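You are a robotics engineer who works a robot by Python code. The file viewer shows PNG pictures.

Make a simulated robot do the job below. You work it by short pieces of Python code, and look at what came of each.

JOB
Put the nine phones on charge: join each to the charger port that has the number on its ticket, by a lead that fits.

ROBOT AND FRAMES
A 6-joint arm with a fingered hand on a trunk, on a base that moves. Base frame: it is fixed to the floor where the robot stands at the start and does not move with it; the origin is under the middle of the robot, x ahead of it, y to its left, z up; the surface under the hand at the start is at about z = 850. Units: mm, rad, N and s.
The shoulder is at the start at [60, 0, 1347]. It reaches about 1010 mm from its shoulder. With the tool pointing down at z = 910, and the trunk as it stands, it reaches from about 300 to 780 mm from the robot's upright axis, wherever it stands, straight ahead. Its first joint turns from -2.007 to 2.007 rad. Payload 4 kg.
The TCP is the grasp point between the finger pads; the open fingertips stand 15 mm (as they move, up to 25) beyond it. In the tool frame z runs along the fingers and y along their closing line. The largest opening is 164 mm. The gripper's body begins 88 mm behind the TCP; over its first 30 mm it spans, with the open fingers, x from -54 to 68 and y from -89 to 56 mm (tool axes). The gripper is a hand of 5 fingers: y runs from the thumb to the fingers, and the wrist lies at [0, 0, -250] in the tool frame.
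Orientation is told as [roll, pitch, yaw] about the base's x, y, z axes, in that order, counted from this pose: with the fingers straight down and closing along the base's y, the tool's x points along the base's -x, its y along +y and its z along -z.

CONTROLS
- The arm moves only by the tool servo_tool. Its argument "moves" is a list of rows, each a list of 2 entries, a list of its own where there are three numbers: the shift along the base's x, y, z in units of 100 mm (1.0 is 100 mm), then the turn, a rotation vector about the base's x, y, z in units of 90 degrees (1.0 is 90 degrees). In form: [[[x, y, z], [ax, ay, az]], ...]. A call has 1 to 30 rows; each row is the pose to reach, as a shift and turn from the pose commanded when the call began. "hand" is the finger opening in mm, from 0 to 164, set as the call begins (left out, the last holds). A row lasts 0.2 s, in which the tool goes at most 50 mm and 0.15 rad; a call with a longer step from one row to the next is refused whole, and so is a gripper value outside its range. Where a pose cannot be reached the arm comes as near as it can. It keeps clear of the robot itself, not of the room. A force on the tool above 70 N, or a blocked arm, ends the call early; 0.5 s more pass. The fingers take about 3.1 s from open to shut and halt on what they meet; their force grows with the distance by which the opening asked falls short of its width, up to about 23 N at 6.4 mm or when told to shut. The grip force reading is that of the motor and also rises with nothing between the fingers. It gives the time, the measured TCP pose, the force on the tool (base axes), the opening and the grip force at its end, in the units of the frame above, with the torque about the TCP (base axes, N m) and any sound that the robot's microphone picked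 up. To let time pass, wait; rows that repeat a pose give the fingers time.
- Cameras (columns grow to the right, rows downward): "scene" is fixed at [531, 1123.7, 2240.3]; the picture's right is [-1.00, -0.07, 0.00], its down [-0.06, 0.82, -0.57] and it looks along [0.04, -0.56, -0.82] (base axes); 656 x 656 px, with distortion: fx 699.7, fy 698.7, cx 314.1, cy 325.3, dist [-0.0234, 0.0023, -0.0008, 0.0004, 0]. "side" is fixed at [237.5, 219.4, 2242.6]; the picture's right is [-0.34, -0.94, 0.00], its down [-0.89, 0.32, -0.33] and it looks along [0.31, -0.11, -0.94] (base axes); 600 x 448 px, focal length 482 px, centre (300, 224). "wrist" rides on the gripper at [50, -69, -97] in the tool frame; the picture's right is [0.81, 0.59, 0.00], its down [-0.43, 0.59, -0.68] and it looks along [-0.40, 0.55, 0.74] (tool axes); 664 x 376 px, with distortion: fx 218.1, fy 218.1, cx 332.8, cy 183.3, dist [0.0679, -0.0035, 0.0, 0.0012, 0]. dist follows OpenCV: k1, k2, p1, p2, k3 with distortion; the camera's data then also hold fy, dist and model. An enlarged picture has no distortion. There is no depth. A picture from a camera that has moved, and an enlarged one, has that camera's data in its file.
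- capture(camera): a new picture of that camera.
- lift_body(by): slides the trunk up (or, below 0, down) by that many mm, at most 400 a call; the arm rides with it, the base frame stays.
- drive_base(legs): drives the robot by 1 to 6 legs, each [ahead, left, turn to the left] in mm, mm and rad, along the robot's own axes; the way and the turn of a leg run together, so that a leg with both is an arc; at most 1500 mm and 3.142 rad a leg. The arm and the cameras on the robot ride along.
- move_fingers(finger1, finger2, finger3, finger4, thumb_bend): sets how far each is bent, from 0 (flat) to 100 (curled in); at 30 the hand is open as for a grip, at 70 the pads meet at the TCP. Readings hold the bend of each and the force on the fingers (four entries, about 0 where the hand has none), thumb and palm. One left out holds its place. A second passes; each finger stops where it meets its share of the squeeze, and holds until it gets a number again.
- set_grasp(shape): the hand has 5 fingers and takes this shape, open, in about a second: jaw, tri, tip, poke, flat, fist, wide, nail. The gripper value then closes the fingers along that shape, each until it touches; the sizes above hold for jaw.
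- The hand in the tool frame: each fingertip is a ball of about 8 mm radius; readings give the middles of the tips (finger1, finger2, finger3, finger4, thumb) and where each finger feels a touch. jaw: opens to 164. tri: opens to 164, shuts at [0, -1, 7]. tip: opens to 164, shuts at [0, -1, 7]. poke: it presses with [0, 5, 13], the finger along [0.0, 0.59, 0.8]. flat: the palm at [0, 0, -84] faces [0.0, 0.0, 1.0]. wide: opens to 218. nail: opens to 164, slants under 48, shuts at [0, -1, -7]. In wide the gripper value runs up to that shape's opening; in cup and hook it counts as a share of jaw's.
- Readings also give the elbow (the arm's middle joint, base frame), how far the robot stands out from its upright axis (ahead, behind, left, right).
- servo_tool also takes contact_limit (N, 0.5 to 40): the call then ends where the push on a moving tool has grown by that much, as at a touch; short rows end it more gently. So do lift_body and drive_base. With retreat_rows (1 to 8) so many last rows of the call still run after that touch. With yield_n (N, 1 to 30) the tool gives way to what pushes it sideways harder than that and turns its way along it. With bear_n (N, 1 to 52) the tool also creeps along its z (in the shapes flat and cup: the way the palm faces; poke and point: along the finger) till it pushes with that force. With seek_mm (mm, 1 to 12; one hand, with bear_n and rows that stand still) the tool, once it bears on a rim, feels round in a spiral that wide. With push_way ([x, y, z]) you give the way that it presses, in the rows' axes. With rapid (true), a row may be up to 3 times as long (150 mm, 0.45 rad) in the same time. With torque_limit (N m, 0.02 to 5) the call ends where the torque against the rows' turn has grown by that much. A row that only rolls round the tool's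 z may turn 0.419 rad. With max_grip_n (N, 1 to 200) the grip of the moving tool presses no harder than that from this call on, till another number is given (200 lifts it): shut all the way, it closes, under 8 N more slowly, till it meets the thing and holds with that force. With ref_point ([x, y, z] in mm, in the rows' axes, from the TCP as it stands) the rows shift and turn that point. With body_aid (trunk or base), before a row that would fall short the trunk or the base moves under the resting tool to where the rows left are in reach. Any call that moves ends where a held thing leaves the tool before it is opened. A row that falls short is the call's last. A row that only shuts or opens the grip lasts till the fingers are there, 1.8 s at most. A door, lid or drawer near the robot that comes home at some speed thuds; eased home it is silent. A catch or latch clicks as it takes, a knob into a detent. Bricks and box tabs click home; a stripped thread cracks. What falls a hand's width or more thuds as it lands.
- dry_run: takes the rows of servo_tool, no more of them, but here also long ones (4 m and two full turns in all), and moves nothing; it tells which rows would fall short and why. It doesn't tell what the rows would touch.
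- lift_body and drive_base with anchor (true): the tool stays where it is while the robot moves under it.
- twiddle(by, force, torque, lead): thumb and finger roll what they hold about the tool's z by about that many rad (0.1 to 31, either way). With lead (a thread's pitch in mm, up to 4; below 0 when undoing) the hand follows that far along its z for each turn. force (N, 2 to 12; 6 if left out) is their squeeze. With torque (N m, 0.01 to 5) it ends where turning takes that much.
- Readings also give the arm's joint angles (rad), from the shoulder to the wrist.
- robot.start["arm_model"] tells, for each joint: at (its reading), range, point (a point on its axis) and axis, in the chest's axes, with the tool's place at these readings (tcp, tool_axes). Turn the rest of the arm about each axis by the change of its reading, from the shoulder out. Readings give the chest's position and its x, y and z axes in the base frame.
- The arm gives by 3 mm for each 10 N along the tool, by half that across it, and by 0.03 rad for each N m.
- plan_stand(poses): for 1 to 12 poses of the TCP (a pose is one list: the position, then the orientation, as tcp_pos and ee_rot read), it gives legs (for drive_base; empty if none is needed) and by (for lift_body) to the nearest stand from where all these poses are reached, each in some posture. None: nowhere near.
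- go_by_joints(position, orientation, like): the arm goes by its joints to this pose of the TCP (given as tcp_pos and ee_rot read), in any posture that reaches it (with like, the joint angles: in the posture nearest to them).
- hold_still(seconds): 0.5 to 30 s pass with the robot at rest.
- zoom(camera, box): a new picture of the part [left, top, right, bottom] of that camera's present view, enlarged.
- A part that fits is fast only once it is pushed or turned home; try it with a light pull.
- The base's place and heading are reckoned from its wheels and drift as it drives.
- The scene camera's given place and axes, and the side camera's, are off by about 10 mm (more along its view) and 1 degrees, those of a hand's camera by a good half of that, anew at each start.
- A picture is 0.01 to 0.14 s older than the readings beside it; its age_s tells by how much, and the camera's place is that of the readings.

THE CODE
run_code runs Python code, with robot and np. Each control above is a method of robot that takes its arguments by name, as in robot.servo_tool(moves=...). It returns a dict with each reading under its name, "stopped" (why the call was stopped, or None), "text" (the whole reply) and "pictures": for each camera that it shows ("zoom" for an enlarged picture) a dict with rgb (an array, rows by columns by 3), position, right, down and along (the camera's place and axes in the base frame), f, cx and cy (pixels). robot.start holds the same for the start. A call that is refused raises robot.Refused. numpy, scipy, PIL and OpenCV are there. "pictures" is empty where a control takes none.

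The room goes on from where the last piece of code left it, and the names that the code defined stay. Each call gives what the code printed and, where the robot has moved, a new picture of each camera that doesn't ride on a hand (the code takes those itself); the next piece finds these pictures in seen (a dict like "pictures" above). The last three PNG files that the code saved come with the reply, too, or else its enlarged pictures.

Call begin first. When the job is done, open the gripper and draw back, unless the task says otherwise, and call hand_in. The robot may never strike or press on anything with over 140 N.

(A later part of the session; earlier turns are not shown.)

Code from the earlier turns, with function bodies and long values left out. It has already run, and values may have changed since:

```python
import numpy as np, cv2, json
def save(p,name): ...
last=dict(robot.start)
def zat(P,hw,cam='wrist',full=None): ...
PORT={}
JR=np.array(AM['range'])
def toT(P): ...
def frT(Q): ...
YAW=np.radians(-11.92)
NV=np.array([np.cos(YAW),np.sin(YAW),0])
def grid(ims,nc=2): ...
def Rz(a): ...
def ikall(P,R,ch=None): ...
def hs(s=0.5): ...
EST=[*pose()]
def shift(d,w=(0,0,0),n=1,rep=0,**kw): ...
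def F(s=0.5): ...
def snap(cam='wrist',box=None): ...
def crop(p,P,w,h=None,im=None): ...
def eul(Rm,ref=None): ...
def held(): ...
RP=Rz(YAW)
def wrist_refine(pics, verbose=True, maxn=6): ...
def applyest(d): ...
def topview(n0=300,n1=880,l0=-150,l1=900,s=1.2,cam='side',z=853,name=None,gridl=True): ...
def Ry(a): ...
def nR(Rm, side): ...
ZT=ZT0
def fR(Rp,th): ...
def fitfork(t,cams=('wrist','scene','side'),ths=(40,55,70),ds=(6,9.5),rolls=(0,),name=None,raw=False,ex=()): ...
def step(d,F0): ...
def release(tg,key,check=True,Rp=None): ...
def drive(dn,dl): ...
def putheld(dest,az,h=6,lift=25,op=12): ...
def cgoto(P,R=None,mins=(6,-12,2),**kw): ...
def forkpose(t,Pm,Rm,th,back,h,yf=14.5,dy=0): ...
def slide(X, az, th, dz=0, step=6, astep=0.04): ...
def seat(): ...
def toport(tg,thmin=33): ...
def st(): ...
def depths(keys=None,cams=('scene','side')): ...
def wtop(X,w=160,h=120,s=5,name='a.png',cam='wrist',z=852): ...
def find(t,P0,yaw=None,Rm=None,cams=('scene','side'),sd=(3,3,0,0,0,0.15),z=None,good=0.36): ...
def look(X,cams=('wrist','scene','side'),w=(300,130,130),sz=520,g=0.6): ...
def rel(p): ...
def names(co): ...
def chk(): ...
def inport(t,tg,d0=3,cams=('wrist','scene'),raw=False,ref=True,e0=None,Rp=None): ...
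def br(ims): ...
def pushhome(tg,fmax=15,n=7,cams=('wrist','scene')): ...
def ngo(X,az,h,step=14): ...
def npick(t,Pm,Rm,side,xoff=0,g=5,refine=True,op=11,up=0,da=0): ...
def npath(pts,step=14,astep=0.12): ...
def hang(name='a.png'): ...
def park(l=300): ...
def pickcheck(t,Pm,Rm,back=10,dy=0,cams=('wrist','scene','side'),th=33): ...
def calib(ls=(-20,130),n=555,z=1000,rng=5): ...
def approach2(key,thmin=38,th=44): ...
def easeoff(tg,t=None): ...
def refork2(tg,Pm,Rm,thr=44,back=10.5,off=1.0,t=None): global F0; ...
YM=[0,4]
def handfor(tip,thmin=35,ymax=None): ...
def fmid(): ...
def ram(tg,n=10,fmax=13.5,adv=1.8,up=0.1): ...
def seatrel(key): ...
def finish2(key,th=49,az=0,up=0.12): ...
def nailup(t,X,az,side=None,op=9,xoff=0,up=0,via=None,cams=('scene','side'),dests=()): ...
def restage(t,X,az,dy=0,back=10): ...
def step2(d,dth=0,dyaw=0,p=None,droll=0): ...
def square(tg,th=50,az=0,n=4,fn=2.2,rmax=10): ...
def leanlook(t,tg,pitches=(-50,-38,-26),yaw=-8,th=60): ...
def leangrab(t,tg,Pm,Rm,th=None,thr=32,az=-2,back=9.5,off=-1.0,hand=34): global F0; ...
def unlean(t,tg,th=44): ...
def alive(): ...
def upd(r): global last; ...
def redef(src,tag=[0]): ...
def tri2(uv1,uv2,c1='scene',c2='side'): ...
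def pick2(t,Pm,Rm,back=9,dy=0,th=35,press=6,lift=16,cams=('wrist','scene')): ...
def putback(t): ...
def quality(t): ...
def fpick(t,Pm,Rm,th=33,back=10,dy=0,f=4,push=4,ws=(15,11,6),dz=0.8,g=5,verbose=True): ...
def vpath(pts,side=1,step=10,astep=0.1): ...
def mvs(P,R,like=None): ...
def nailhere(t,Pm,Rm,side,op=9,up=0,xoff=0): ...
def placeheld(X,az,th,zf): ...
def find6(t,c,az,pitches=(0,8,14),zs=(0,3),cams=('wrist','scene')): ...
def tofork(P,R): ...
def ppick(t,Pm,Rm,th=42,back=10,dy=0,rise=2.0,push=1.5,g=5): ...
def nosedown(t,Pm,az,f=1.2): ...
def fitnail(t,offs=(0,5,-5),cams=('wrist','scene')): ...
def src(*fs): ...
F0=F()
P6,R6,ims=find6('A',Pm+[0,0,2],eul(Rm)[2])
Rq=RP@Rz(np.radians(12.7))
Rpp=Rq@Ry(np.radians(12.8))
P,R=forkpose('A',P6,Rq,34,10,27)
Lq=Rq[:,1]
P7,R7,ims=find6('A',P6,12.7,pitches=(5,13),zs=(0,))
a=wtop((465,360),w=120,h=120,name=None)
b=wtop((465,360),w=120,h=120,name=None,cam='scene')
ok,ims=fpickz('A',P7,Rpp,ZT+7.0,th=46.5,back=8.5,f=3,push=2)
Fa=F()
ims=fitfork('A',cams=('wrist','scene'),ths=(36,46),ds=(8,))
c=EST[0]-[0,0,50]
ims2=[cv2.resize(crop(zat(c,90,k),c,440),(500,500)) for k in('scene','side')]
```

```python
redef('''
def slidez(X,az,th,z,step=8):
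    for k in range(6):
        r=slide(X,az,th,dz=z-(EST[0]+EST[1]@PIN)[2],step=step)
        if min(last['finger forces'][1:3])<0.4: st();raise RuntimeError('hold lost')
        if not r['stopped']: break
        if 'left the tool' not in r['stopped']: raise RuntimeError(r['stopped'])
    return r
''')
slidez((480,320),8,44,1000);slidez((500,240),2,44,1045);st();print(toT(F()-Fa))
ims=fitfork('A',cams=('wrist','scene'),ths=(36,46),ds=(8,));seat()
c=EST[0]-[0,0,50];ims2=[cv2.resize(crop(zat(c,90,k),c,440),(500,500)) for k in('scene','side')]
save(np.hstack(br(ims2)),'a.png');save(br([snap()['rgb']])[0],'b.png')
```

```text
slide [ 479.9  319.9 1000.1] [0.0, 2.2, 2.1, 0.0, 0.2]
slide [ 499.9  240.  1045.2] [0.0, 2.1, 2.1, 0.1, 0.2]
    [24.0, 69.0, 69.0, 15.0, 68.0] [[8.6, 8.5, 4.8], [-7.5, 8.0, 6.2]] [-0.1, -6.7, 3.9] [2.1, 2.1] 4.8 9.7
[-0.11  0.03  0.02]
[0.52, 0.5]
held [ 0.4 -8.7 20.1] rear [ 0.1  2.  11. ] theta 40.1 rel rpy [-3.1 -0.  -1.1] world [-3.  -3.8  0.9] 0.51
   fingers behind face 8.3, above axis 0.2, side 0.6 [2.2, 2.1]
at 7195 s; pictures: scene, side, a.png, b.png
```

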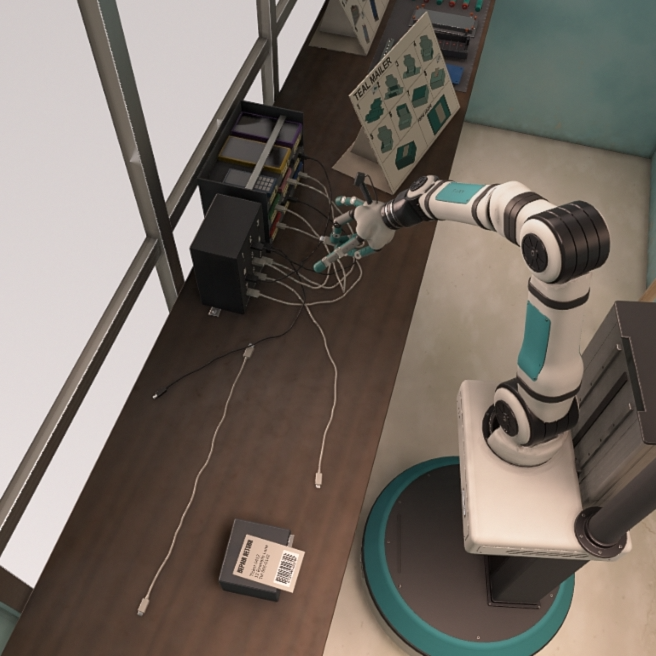

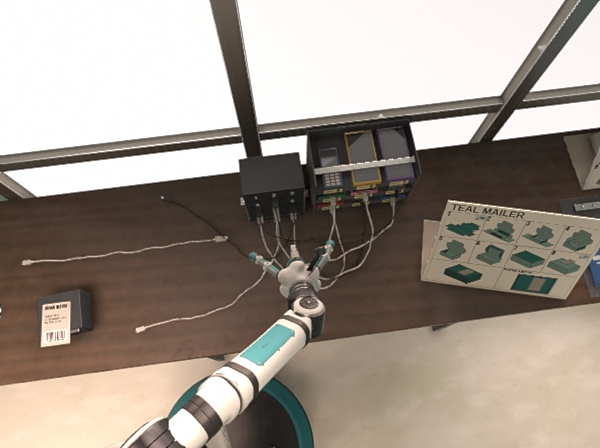

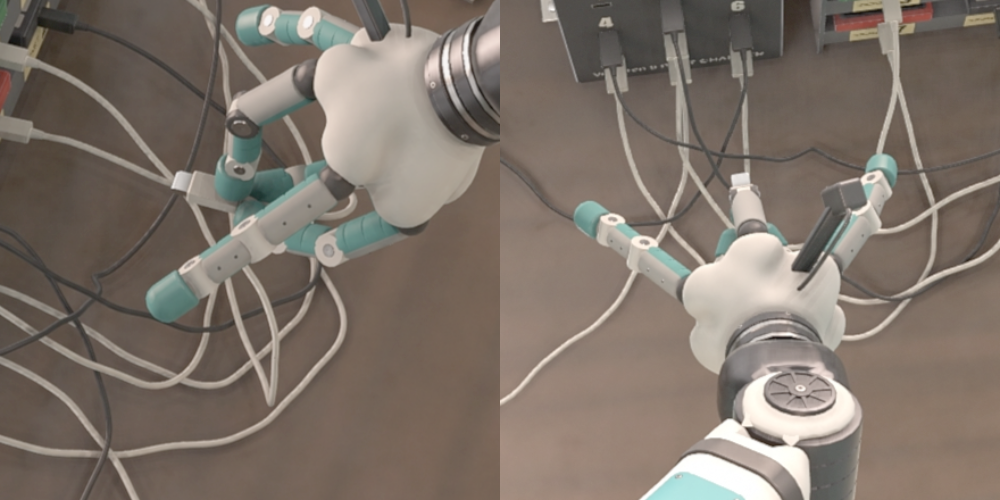

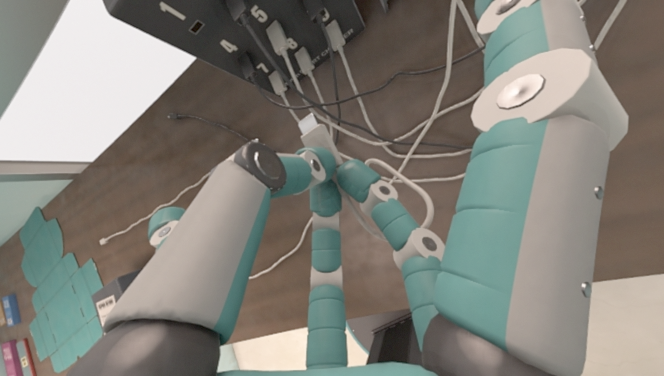

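```python
tg=PORT[3];YM[:]=[-3,4]
slidez((560,224),1,44,1035);slidez((610,224),1,44,1019);st();print(toT(F()-Fa))
applyest(wrist_refine(None,True));ims=fitfork('A',cams=('wrist','scene','side'),ths=(36,46),ds=(8,));seat()
ok,ims=toport(tg,43);print('entered',ok);st()
save(grid(br(ims)),'a.png')
```

```text
slide [ 560.2  224.  1034.9] [0.0, 2.1, 2.1, 0.1, 0.3]
slide [ 609.8  223.7 1019. ] [0.0, 2.2, 2.1, 0.0, 0.1]
    [24.0, 69.0, 69.0, 15.0, 68.0] [[8.6, 8.5, 4.8], [-7.5, 8.0, 6.2]] [-0.1, -6.7, 3.9] [2.2, 2.1] 4.9 9.7
[-0.24 -0.35 -0.14]
ports [('c', 3), ('c', 1)] corr [-0.55  0.77 -0.07] [-0.6  0.3  2.4] res [-0. -0.  0.  0.]
[0.55, 0.54]
held [ 0.3 -8.3 20.6] rear [ 0.   2.4 11.6] theta 40.1 rel rpy [-2.8  0.  -1.1] world [-2.9 -3.6  0. ] 0.54
   fingers behind face 8.4, above axis 0.8, side 0.7 [2.1, 2.1]
tip [-14.66   0.2   -0.62] rpy [ 1.1 -2.8 -0.2] sc 0.47 held [ 0.2 -8.2 21. ]
held [ 0.2 -8.2 21. ] rear [-0.1  2.5 12. ] theta 40.2 rel rpy [-1.6  0.  -1.2] world [ 1.1 -2.8 -0.2] 0
   fingers behind face 8.6, above axis 1.2, side 0.9 [2.1, 2.1]
tip [-4.07 -0.18  0.2 ] rpy [-0.8 -2.9 -0. ] sc 0.45 held [ 0.2 -8.2 21. ]
[4.1 0.  0. ] F [-0.2  0.3  0.6] [0.1, 2.1, 2.1, 0.0, 0.1] [] 
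[1.3 0.  0. ] F [-0.7  0.2  0.5] [0.0, 2.2, 2.1, 0.0, 0.0] [] 
[1.3 0.  0. ] F [-1.5 -0.   0.6] [0.0, 2.2, 2.3, 0.1, 0.0] [] 
[1.3 0.  0. ] F [-3.1  0.1 -0. ] [0.0, 2.3, 2.6, 0.1, 0.0] [] 
  in port: tip [ 1.9 -0.4  0.1] rpy [-0.  -1.6  0. ] [0.41, 0.41, 0.41, 0.39, 0.41] rear [ 0.1  3.5 10. ]
entered True
    [24.0, 69.0, 69.0, 15.0, 68.0] [[8.6, 8.5, 4.8], [-7.5, 8.0, 6.2]] [-0.1, -6.7, 3.9] [2.3, 2.6] 5.0 10.0
at 7209 s; pictures: scene, side, a.png
```

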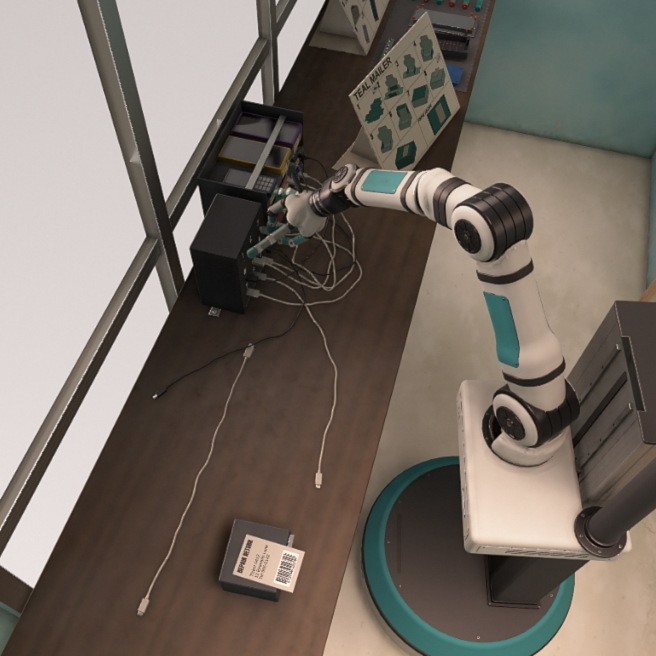

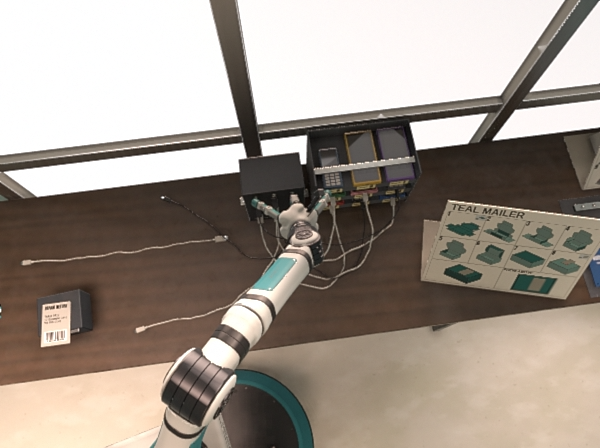

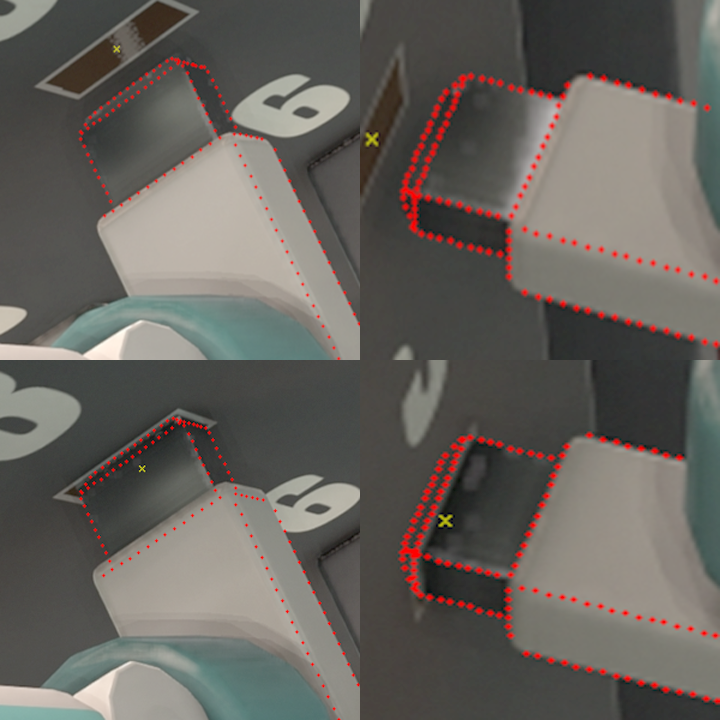

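```python
for j in range(3): step2([0.4,0,0.15],1.7,-0.3,p=fmid())
ok=ram(tg,n=11,up=0.25);print(ok)
ims=inport('A',tg,8 if ok else 5,e0=eul(held()[1]));st();save(grid(br(ims)),'a.png')
```

```text
[0.4 0.  0.2] F [-0.9  0.1  0.4] [0.1, 2.1, 2.3, 0.0, 0.0] [] stopped in row 2: the held thing left the tool; the commanded pose is now the measured one
[0.4 0.  0.2] F [-2.9 -0.   0.4] [0.1, 2.3, 2.9, 0.0, 0.0] [] 
[0.4 0.  0.2] F [-3.7  0.2 -0.1] [0.0, 2.4, 2.9, 0.1, 0.0] [] 
  F [-5.3 -0.3 -0.6] [0.0, 2.7, 3.7, 0.0, 0.1] [] 
  F [-6.6  0.4 -0.1] [0.0, 3.3, 4.7, 0.1, 0.1] [] 
  F [-8.2  1.1 -0.2] [0.0, 4.0, 5.4, 0.0, 0.0] [] 
  F [-10.4   0.6   0.2] [0.1, 5.1, 6.4, 0.1, 0.0] [] 
  F [-12.3  -0.2   0. ] [0.0, 6.2, 6.7, 0.1, 0.0] [] 
   [sound] 7217.3 heard: snap
  F [-9.5 -0.6  0.4] [0.0, 5.3, 5.7, 0.1, 0.0] ['heard: snap', 'heard: snap'] 
True
  in port: tip [ 8.   0.1 -0.2] rpy [-0.5  2.4 -0.4] [0.45, 0.48] rear [-0.2  6.3 11.7]
    [24.0, 68.0, 68.0, 15.0, 68.0] [[8.5, 10.1, 6.0], [-7.3, 10.4, 6.6]] [-0.1, -6.7, 3.9] [5.3, 5.7] 4.9 10.4
at 7217 s; pictures: scene, side, a.png
```

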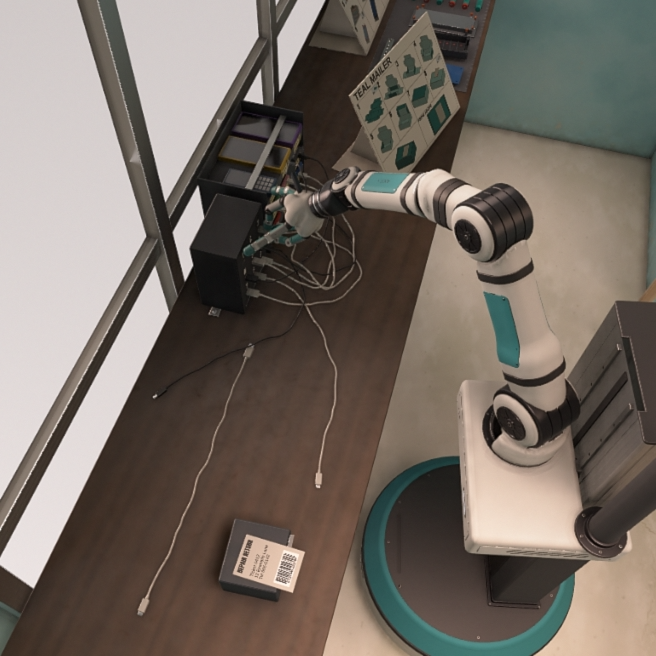

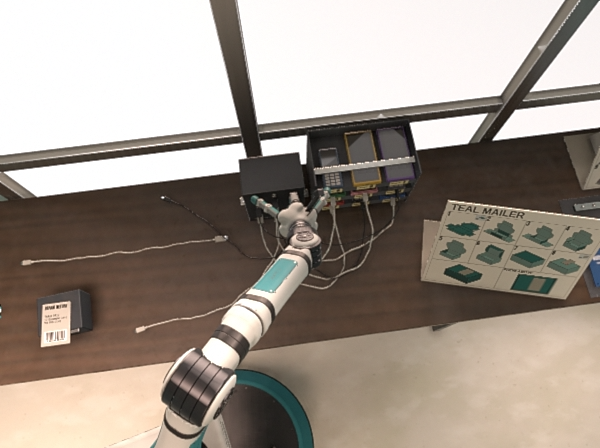

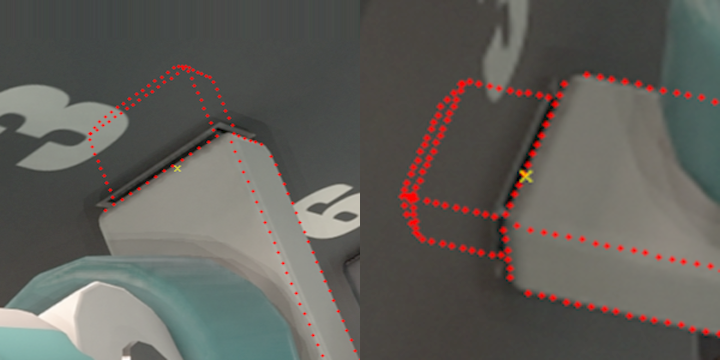

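```python
for k in range(4):
    Fm,h,r=step([1.2,0,0.0],F0)
    if Fm[0]<-12.5: break
shift(-NV*1.0,rep=0,g=0);ims=release(tg,('c',3));print(last['finger forces'],toT(F()-Fa))
c=EST[0]-[0,0,40];ims2=[cv2.resize(crop(zat(c,70,k),c,440),(500,500)) for k in('scene','side')]
save(np.hstack(br(ims2)),'a.png');save(br([snap()['rgb']])[0],'b.png');save(grid(br(ims)),'c.png')
```

```text
[1.2 0.  0. ] F [-9.7 -0.6  0.2] [0.1, 5.6, 5.5, 0.0, 0.0] [] 
[1.2 0.  0. ] F [-11.3  -1.1   0.3] [0.1, 6.4, 5.8, 0.0, 0.1] [] 
[1.2 0.  0. ] F [-13.6  -0.2   0.5] [0.0, 7.1, 7.6, 0.1, 0.1] [] 
  in port: tip [11.2  1.3  1.7] rpy [ 3.3 -1.  -0.2] [np.float64(0.27), np.float64(0.25), np.float64(0.26)] rear [-0.  10.  36.5]
[]
[0.0, 0.1, 0.1, 0.0, 0.0, 0.1] [-0.11  0.12 -0.3 ]
at 7226 s; pictures: scene, side, a.png, b.png, c.png
```

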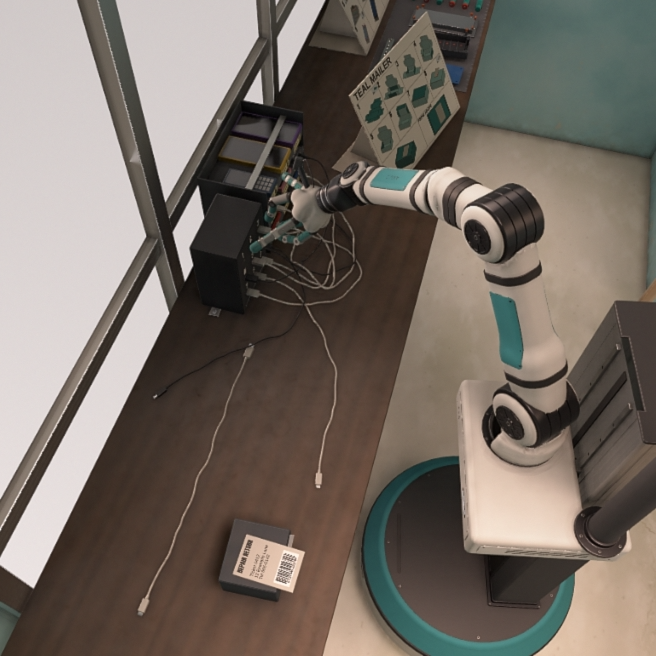

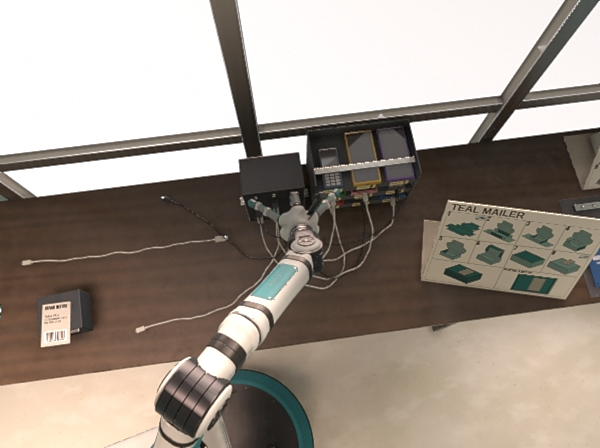

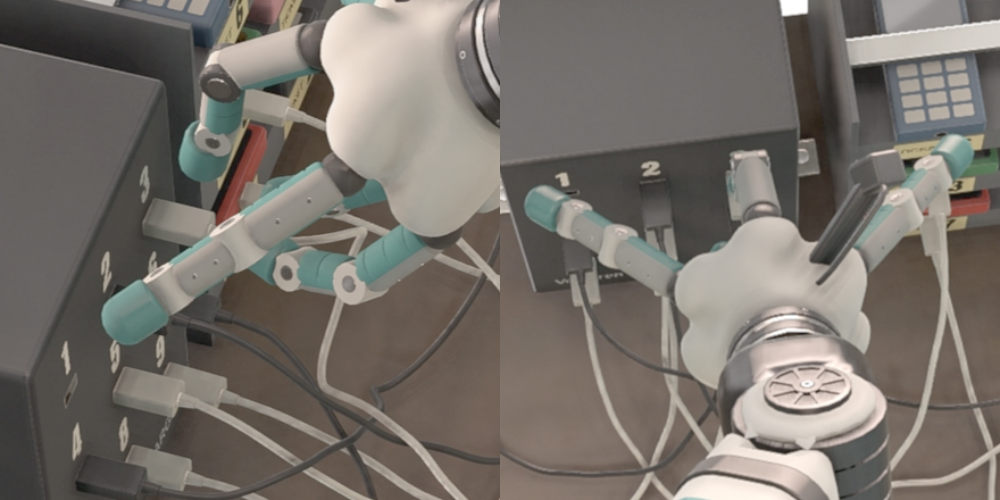

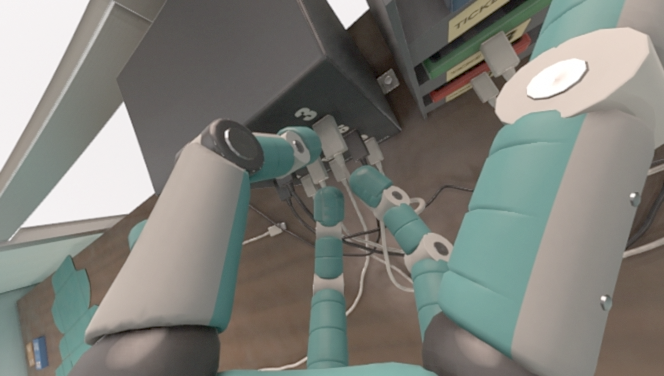

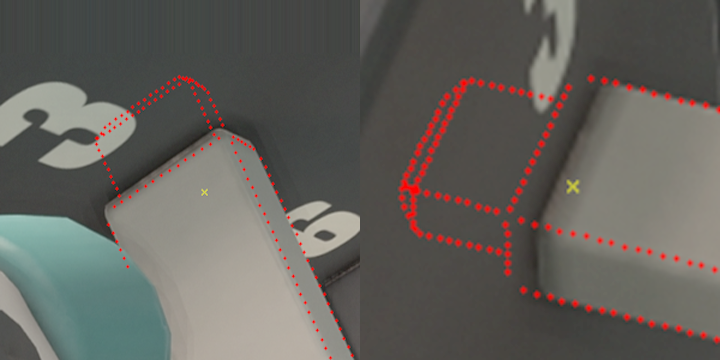

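```python
cgoto(EST[0]+frT([-15,0,60]),step=12,mins=(6,-12,-3));hs();print(last['finger forces'],toT(F()-Fa))
cgoto(frT([560,480,1120]),fR(RP@Rz(0.4),45),step=22);hs()
c=frT([580,170,930]);ims2=[cv2.resize(crop(zat(c,125,k),c,600),(760,760)) for k in('scene','side')]
save(np.hstack(br(ims2)),'a.png');d=depths([('c',3),('p',3),('c',2),('c',6)]);save(np.hstack(br(d)),'b.png')
```

```text
[0.1, 0.1, 0.0, 0.0, 0.0, 0.0] [ 0.4  -0.01 -0.1 ]
('c', 2) tip [ 9.6 -0.2 -0. ] of 9.2 [ 0.3 -2.  -0.1] 0.34
('c', 3) tip [9.3 0.2 0.3] of 9.2 [ 0.1 -1.8  0.2] 0.59
('c', 6) tip [ 9.8 -1.6  0.2] of 9.2 [-0.9 -3.2 -2.4] 0.19
('p', 3) tip [ 6.9 -0.2  0. ] of 7 [-2.6 -1.7 -0.8] 0.47
at 7233 s; pictures: scene, side, a.png, b.png
```

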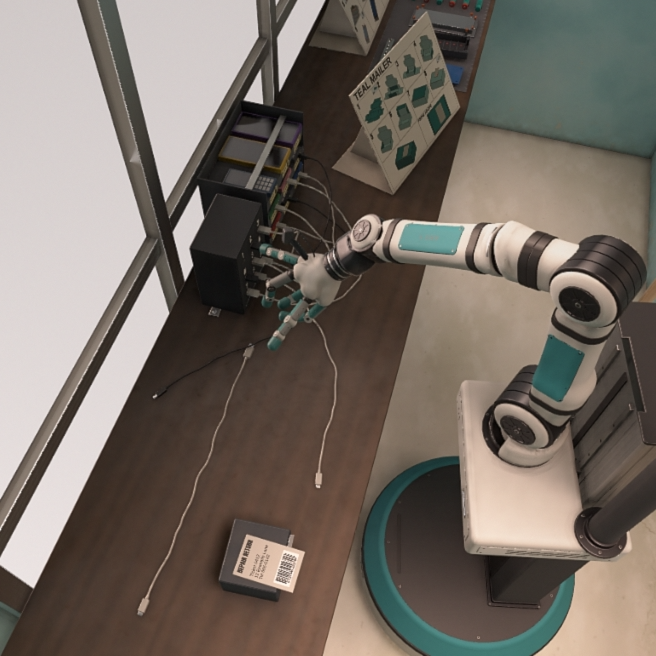

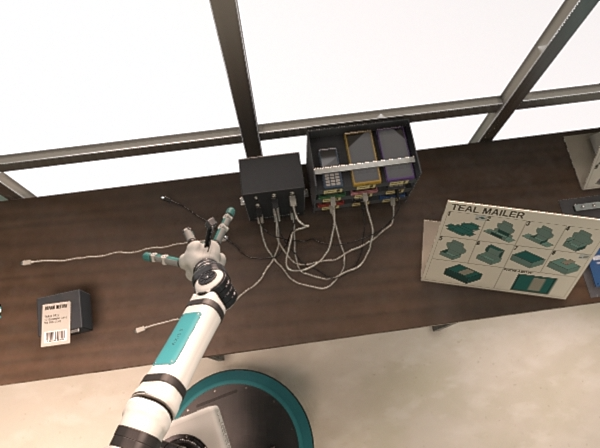

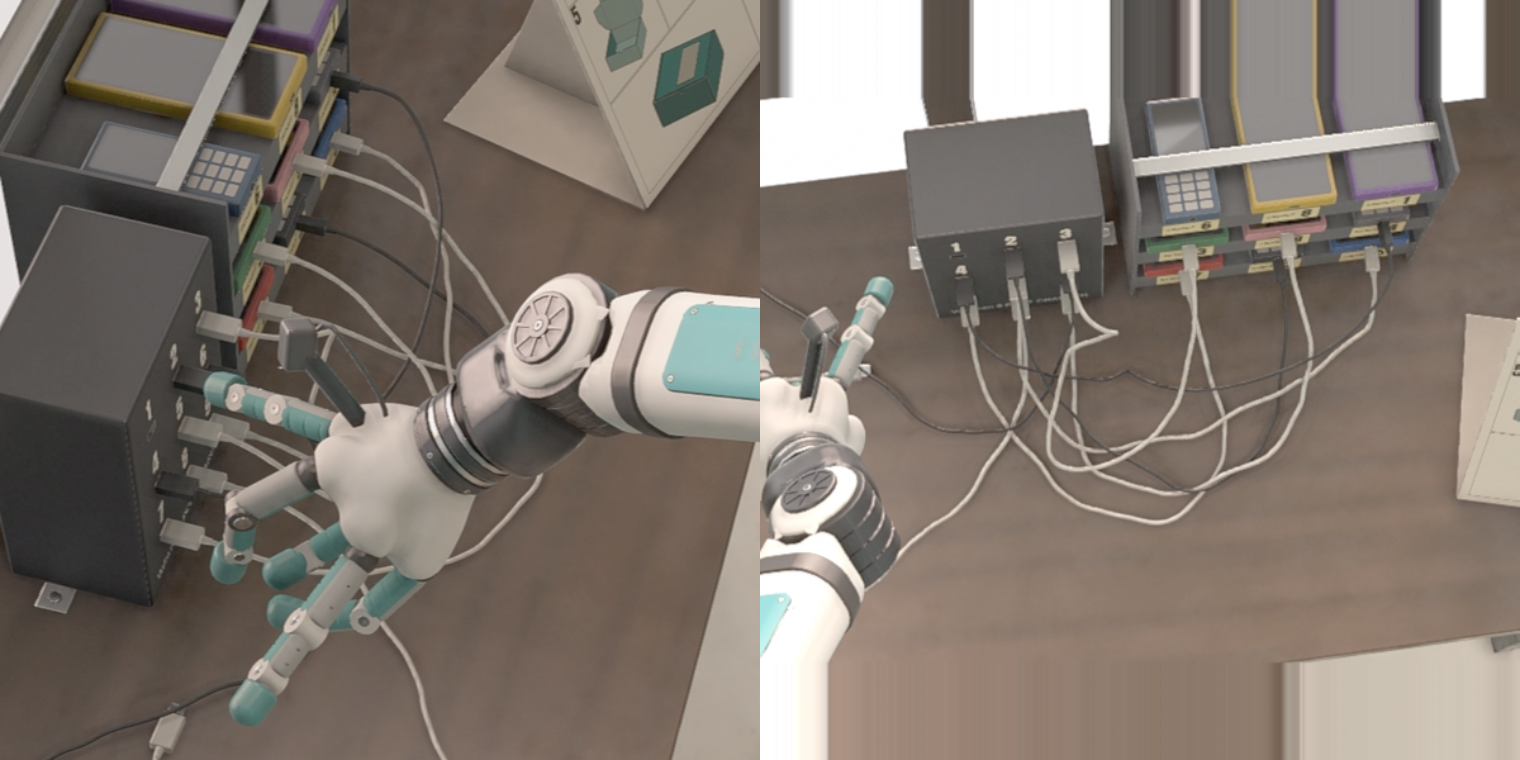

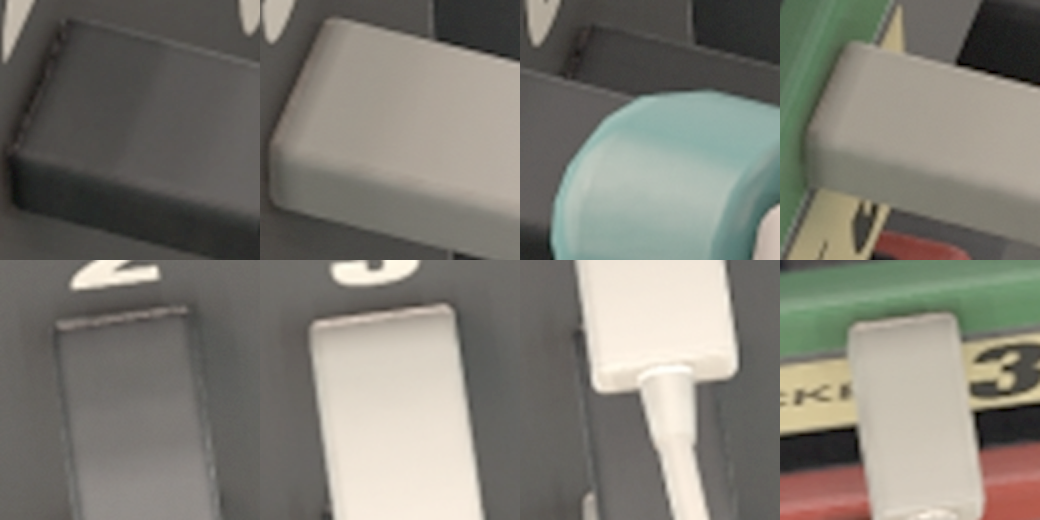

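```python
topview(340,640,40,400,s=2.6,cam='side',name='b.png')
Pm,Rm,ims=find('C',frT([408,705,854]),yaw=YAW+np.radians(100),cams=('scene','side'),sd=(3,3,0,0,0,0.1))
for side in(1,-1):
    print(side,[q.round(2) for q in ikall(Pm,nR(Rm,side))])
    for X,az in(((400,450),100),((400,450),180),((380,250),-90),((445,165),0),((445,165),25)): print('   ',X,az,[q.round(2) for q in ikall(frT([X[0],X[1],880]),nR(RP@Rz(np.radians(az)),side))])
save(grid(ims),'a.png');print(JR)
```

```text
find C [408.72 701.31 853.5 ] [  0.    0.  102.3] 0.51 2
1 [array([-0.14,  0.37,  0.  ,  2.3 , -0.  ,  0.47,  0.16])]
    (400, 450) 100 [array([ 0.54,  0.26,  0.  ,  2.35, -0.  ,  0.52, -0.49])]
    (400, 450) 180 [array([ 0.54,  0.26,  0.  ,  2.35, -0.  ,  0.52, -1.88])]
    (380, 250) -90 [array([ 0.99,  0.43,  0.  ,  2.08, -0.  ,  0.63,  2.38])]
    (445, 165) 0 [array([ 1.02,  0.65,  0.  ,  1.7 , -0.  ,  0.79,  0.78])]
    (445, 165) 25 [array([ 1.02,  0.65,  0.  ,  1.7 , -0.  ,  0.79,  0.34])]
-1 [array([-0.14,  0.37,  0.  ,  2.3 , -0.  ,  0.47, -2.99])]
    (400, 450) 100 [array([ 0.54,  0.26,  0.  ,  2.35, -0.  ,  0.52,  2.65])]
    (400, 450) 180 [array([ 0.54,  0.26,  0.  ,  2.35, -0.  ,  0.52,  1.26])]
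    (380, 250) -90 [array([ 0.99,  0.43,  0.  ,  2.08, -0.  ,  0.63, -0.76])]
    (445, 165) 0 [array([ 1.02,  0.65,  0.  ,  1.7 , -0.  ,  0.79, -2.36])]
    (445, 165) 25 [array([ 1.02,  0.65,  0.  ,  1.7 , -0.  ,  0.79, -2.8 ])]
[[-1.95  1.95]
 [-0.31  2.71]
 [ 0.    0.  ]
 [ 0.03  2.57]
 [-2.86  2.86]
 [-1.41  1.41]
 [-3.    3.  ]]
at 7233 s; pictures: b.png, a.png
```

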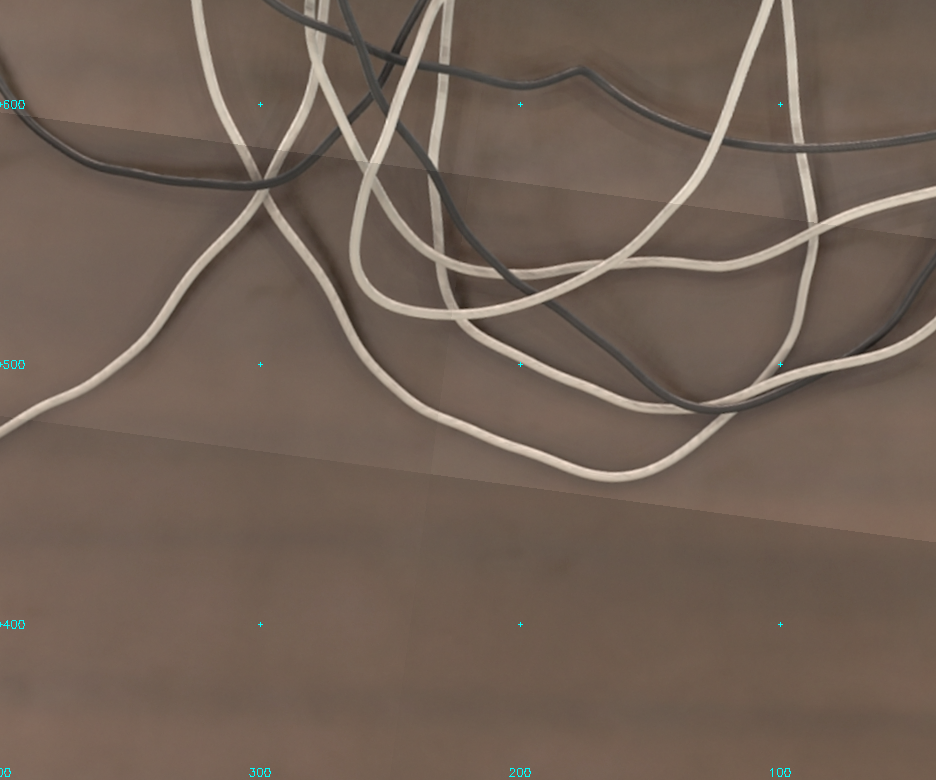

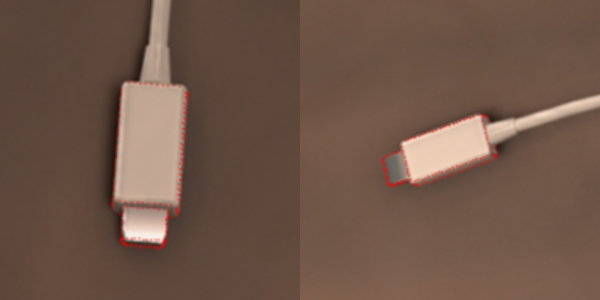

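```python
cgoto(frT([500,620,1080]),step=22)
ok=nailup('C',(408.7,701.3),102,side=1,via=(440,660,1020));print(ok)
if ok:
    npath([((415,660),110,45),((410,590),130,45),((400,565),135,20)],step=10)
    c,Rp=putheld((398,565),132,h=1.5,lift=15)
    cgoto(frT([450,560,1020]),step=20);hs()
    topview(300,700,250,750,s=1.8,cam='scene',name='b.png')
```

```text
find C [408.83 700.55 853.5 ] [  0.    0.  102.3] 0.6 2
find C [409.01 699.29 853.5 ] [  0.    0.  103.2] 0.5 2
down [410.9 699.  848.6] [0.1, 1.5, 1.9, 0.1, 2.8, 0.0]
held 14.2 [0.0, 1.6, 1.8, 0.0, 3.4, 0.0] None
[-0.13  0.3   0.    2.32 -0.    0.52  0.13]
True
npath [400. 564. 870.] [ 0.23  0.25  0.    2.42  0.    0.48 -0.8 ] 13.8 [0.2, 2.0, 2.0, 0.1, 3.9] None
at 7272 s; pictures: scene, side, a.png, b.png
```

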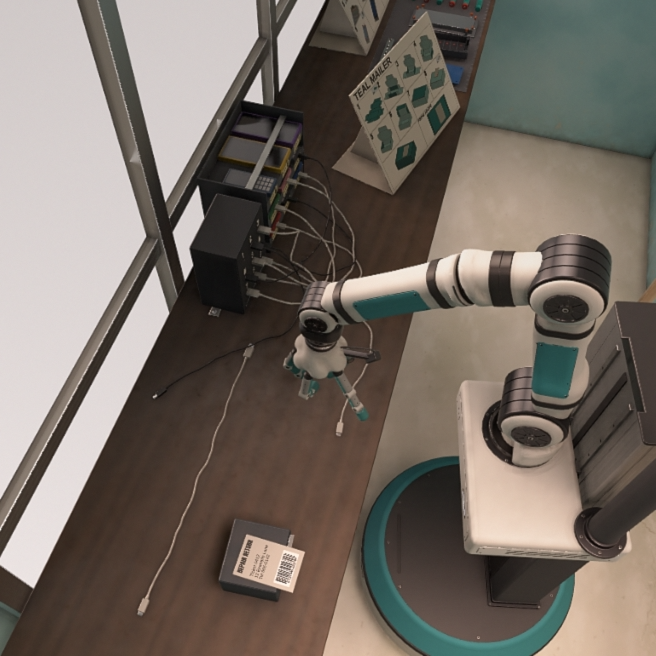

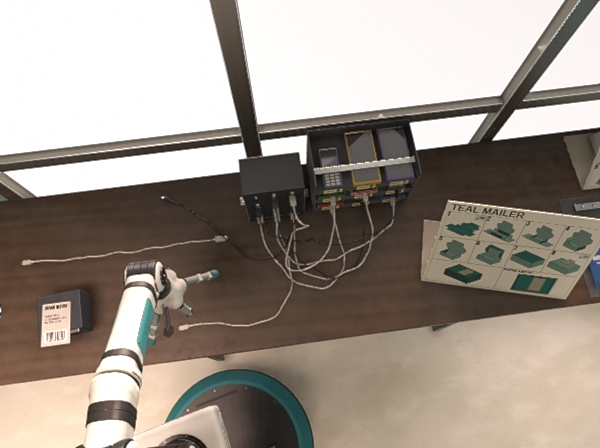

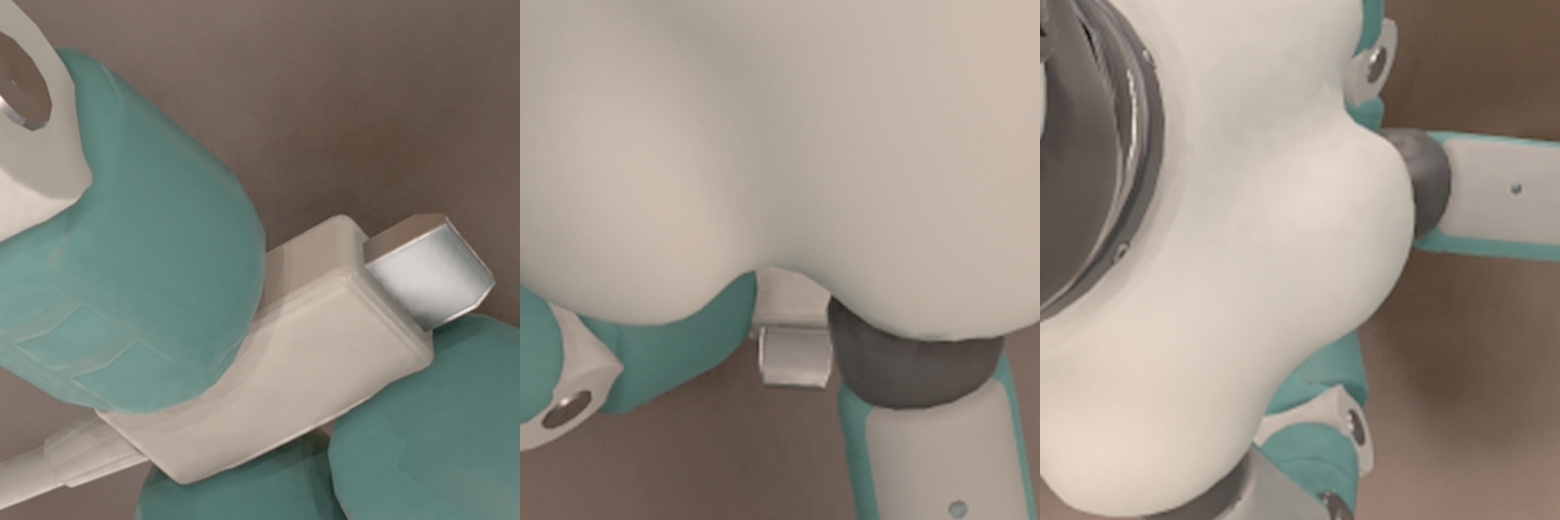

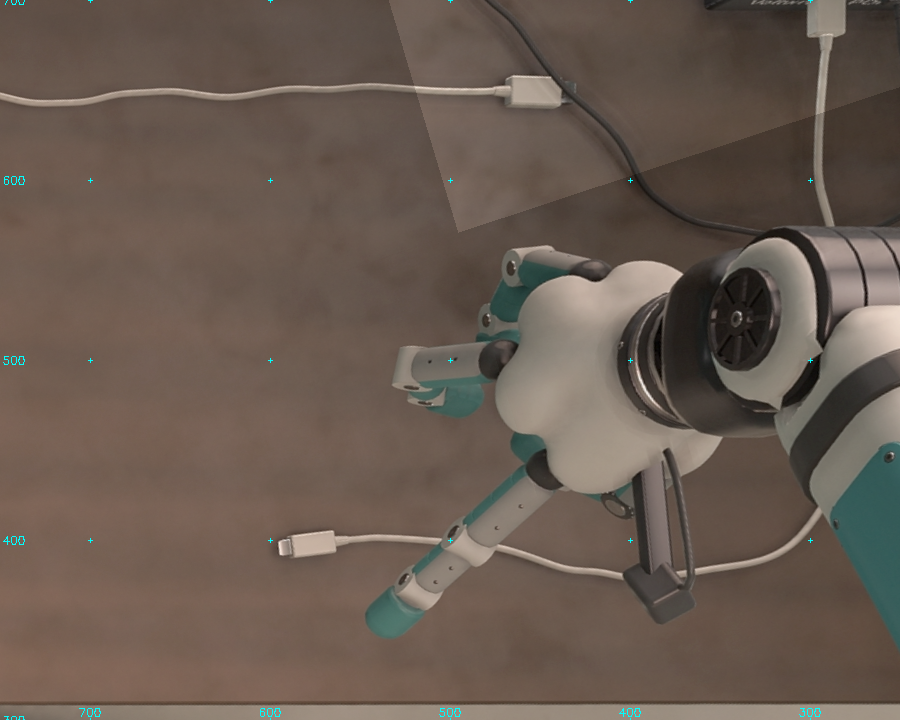

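```python
drive(0,100)
Pm,Rm,ims=find('C',frT([398,576,854]),yaw=YAW+np.radians(96),cams=('scene','side'),sd=(3,3,0,0,0,0.1))
print([q.round(2) for q in ikall(Pm,nR(Rm,-1))])
ok=nailhere('C',Pm,Rm,-1);print(ok,np.round(last['joint angles'],2))
save(np.hstack(look(EST[0]-[0,0,10],w=(370,400,400),sz=400)),'a.png')
```

```text
None [127.4, 638.7, 0.039] [ 452.84  660.77 1019.18] []
find C [397.44 577.36 853.5 ] [ 0.   0.  96.7] 0.52 2
[array([0.48, 0.31, 0.  , 2.39, 0.  , 0.44, 2.77])]
find C [396.29 577.89 853.5 ] [ 0.   0.  96.9] 0.66 2
down [393.4 578.2 851. ] [0.0, 1.5, 5.2, 0.0, 4.0, 0.1]
held 12.8 [0.0, 2.1, 1.9, 0.0, 4.0, 0.1] None
True [0.48 0.26 0.   2.4  0.   0.48 2.76]
at 7300 s; pictures: scene, side, a.png
```

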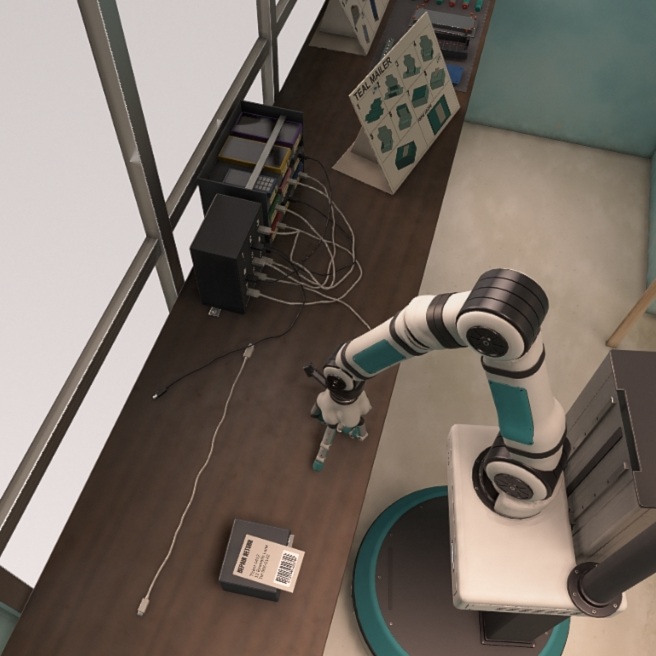

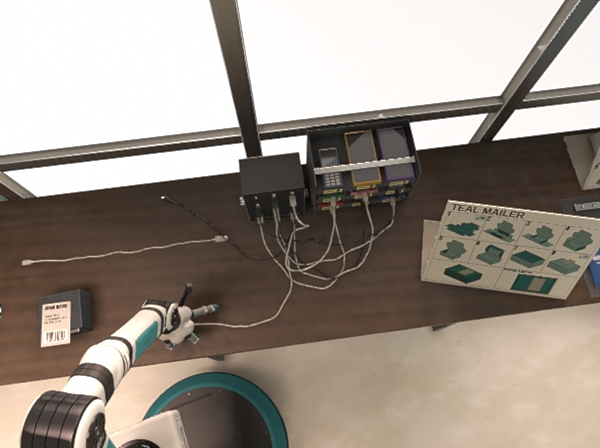

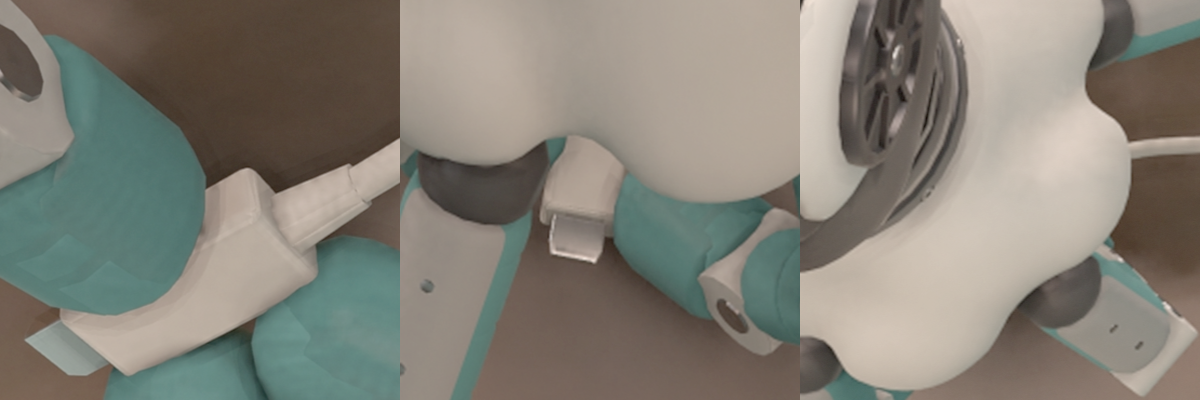

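```python
print(last['fingertips'])
npath([((410,520),125,110),((410,420),180,215)],step=12)
driveA(0,-100);hs()
npath([((410,310),250,235),((400,210),310,185),((390,165),350,110)],step=12)
print(toT(F()-Fa));topview(300,700,0,450,s=2.0,cam='scene',name='a.png')
```

```text
[[97.9, -31.5, 1.0], [8.4, 12.2, -7.6], [-8.4, 11.3, -7.8], [-101.6, -32.8, -1.1], [0.0, -13.6, -7.9]]
npath [ 410.  420. 1065.] [ 0.83  0.06  0.    2.02 -0.    1.06  0.97] 12.7 [0.1, 2.2, 2.4, 0.1, 4.7] None
None [ -3.5  550.14   0.  ] [ 412.3   419.32 1065.08] []
npath [390. 165. 960.] [ 1.1   0.42  0.    1.83  0.    0.88 -2.27] 12.4 [0.0, 1.5, 2.7, 0.0, 4.3] None
[-0.57 -0.11 -0.33]
at 7317 s; pictures: scene, side, a.png
```

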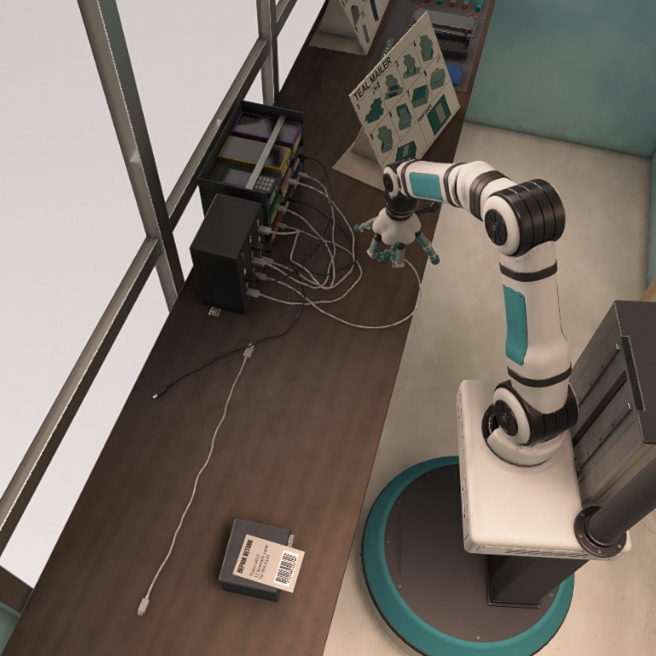

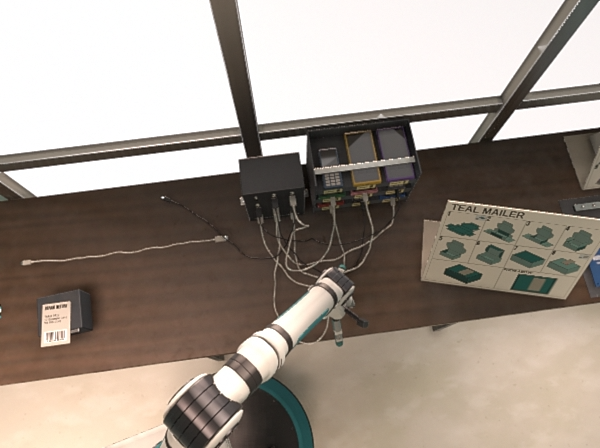

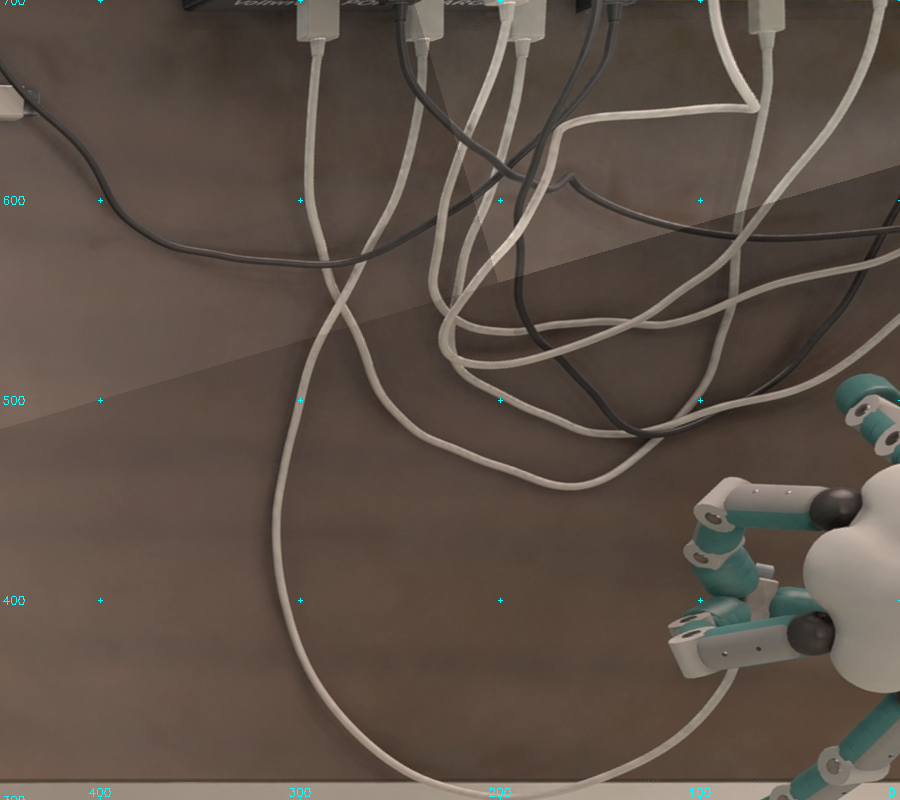

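```python
npath([((405,135),365,60),((420,125),372,24)],step=8)
Pm,Rm=restage('C',(424,125),5)
print(toT(Pm),eul(Rm));topview(300,600,0,450,s=2.0,cam='scene',name='c.png')
```

```text
npath [420. 125. 874.] [ 1.11  0.69  0.    1.66  0.01  0.79 -2.66] 12.4 [0.0, 1.7, 2.5, 0.1, 4.3] None
[ 1.34  0.47  0.    1.91 -2.28 -0.73 -1.86]
find C [422.15 116.94 853.5 ] [  0.    0.  -26.1] 0.15 9
[422.15 116.94 853.5 ] [  0.     0.   -26.12]
at 7340 s; pictures: scene, side, b.png, c.png
```

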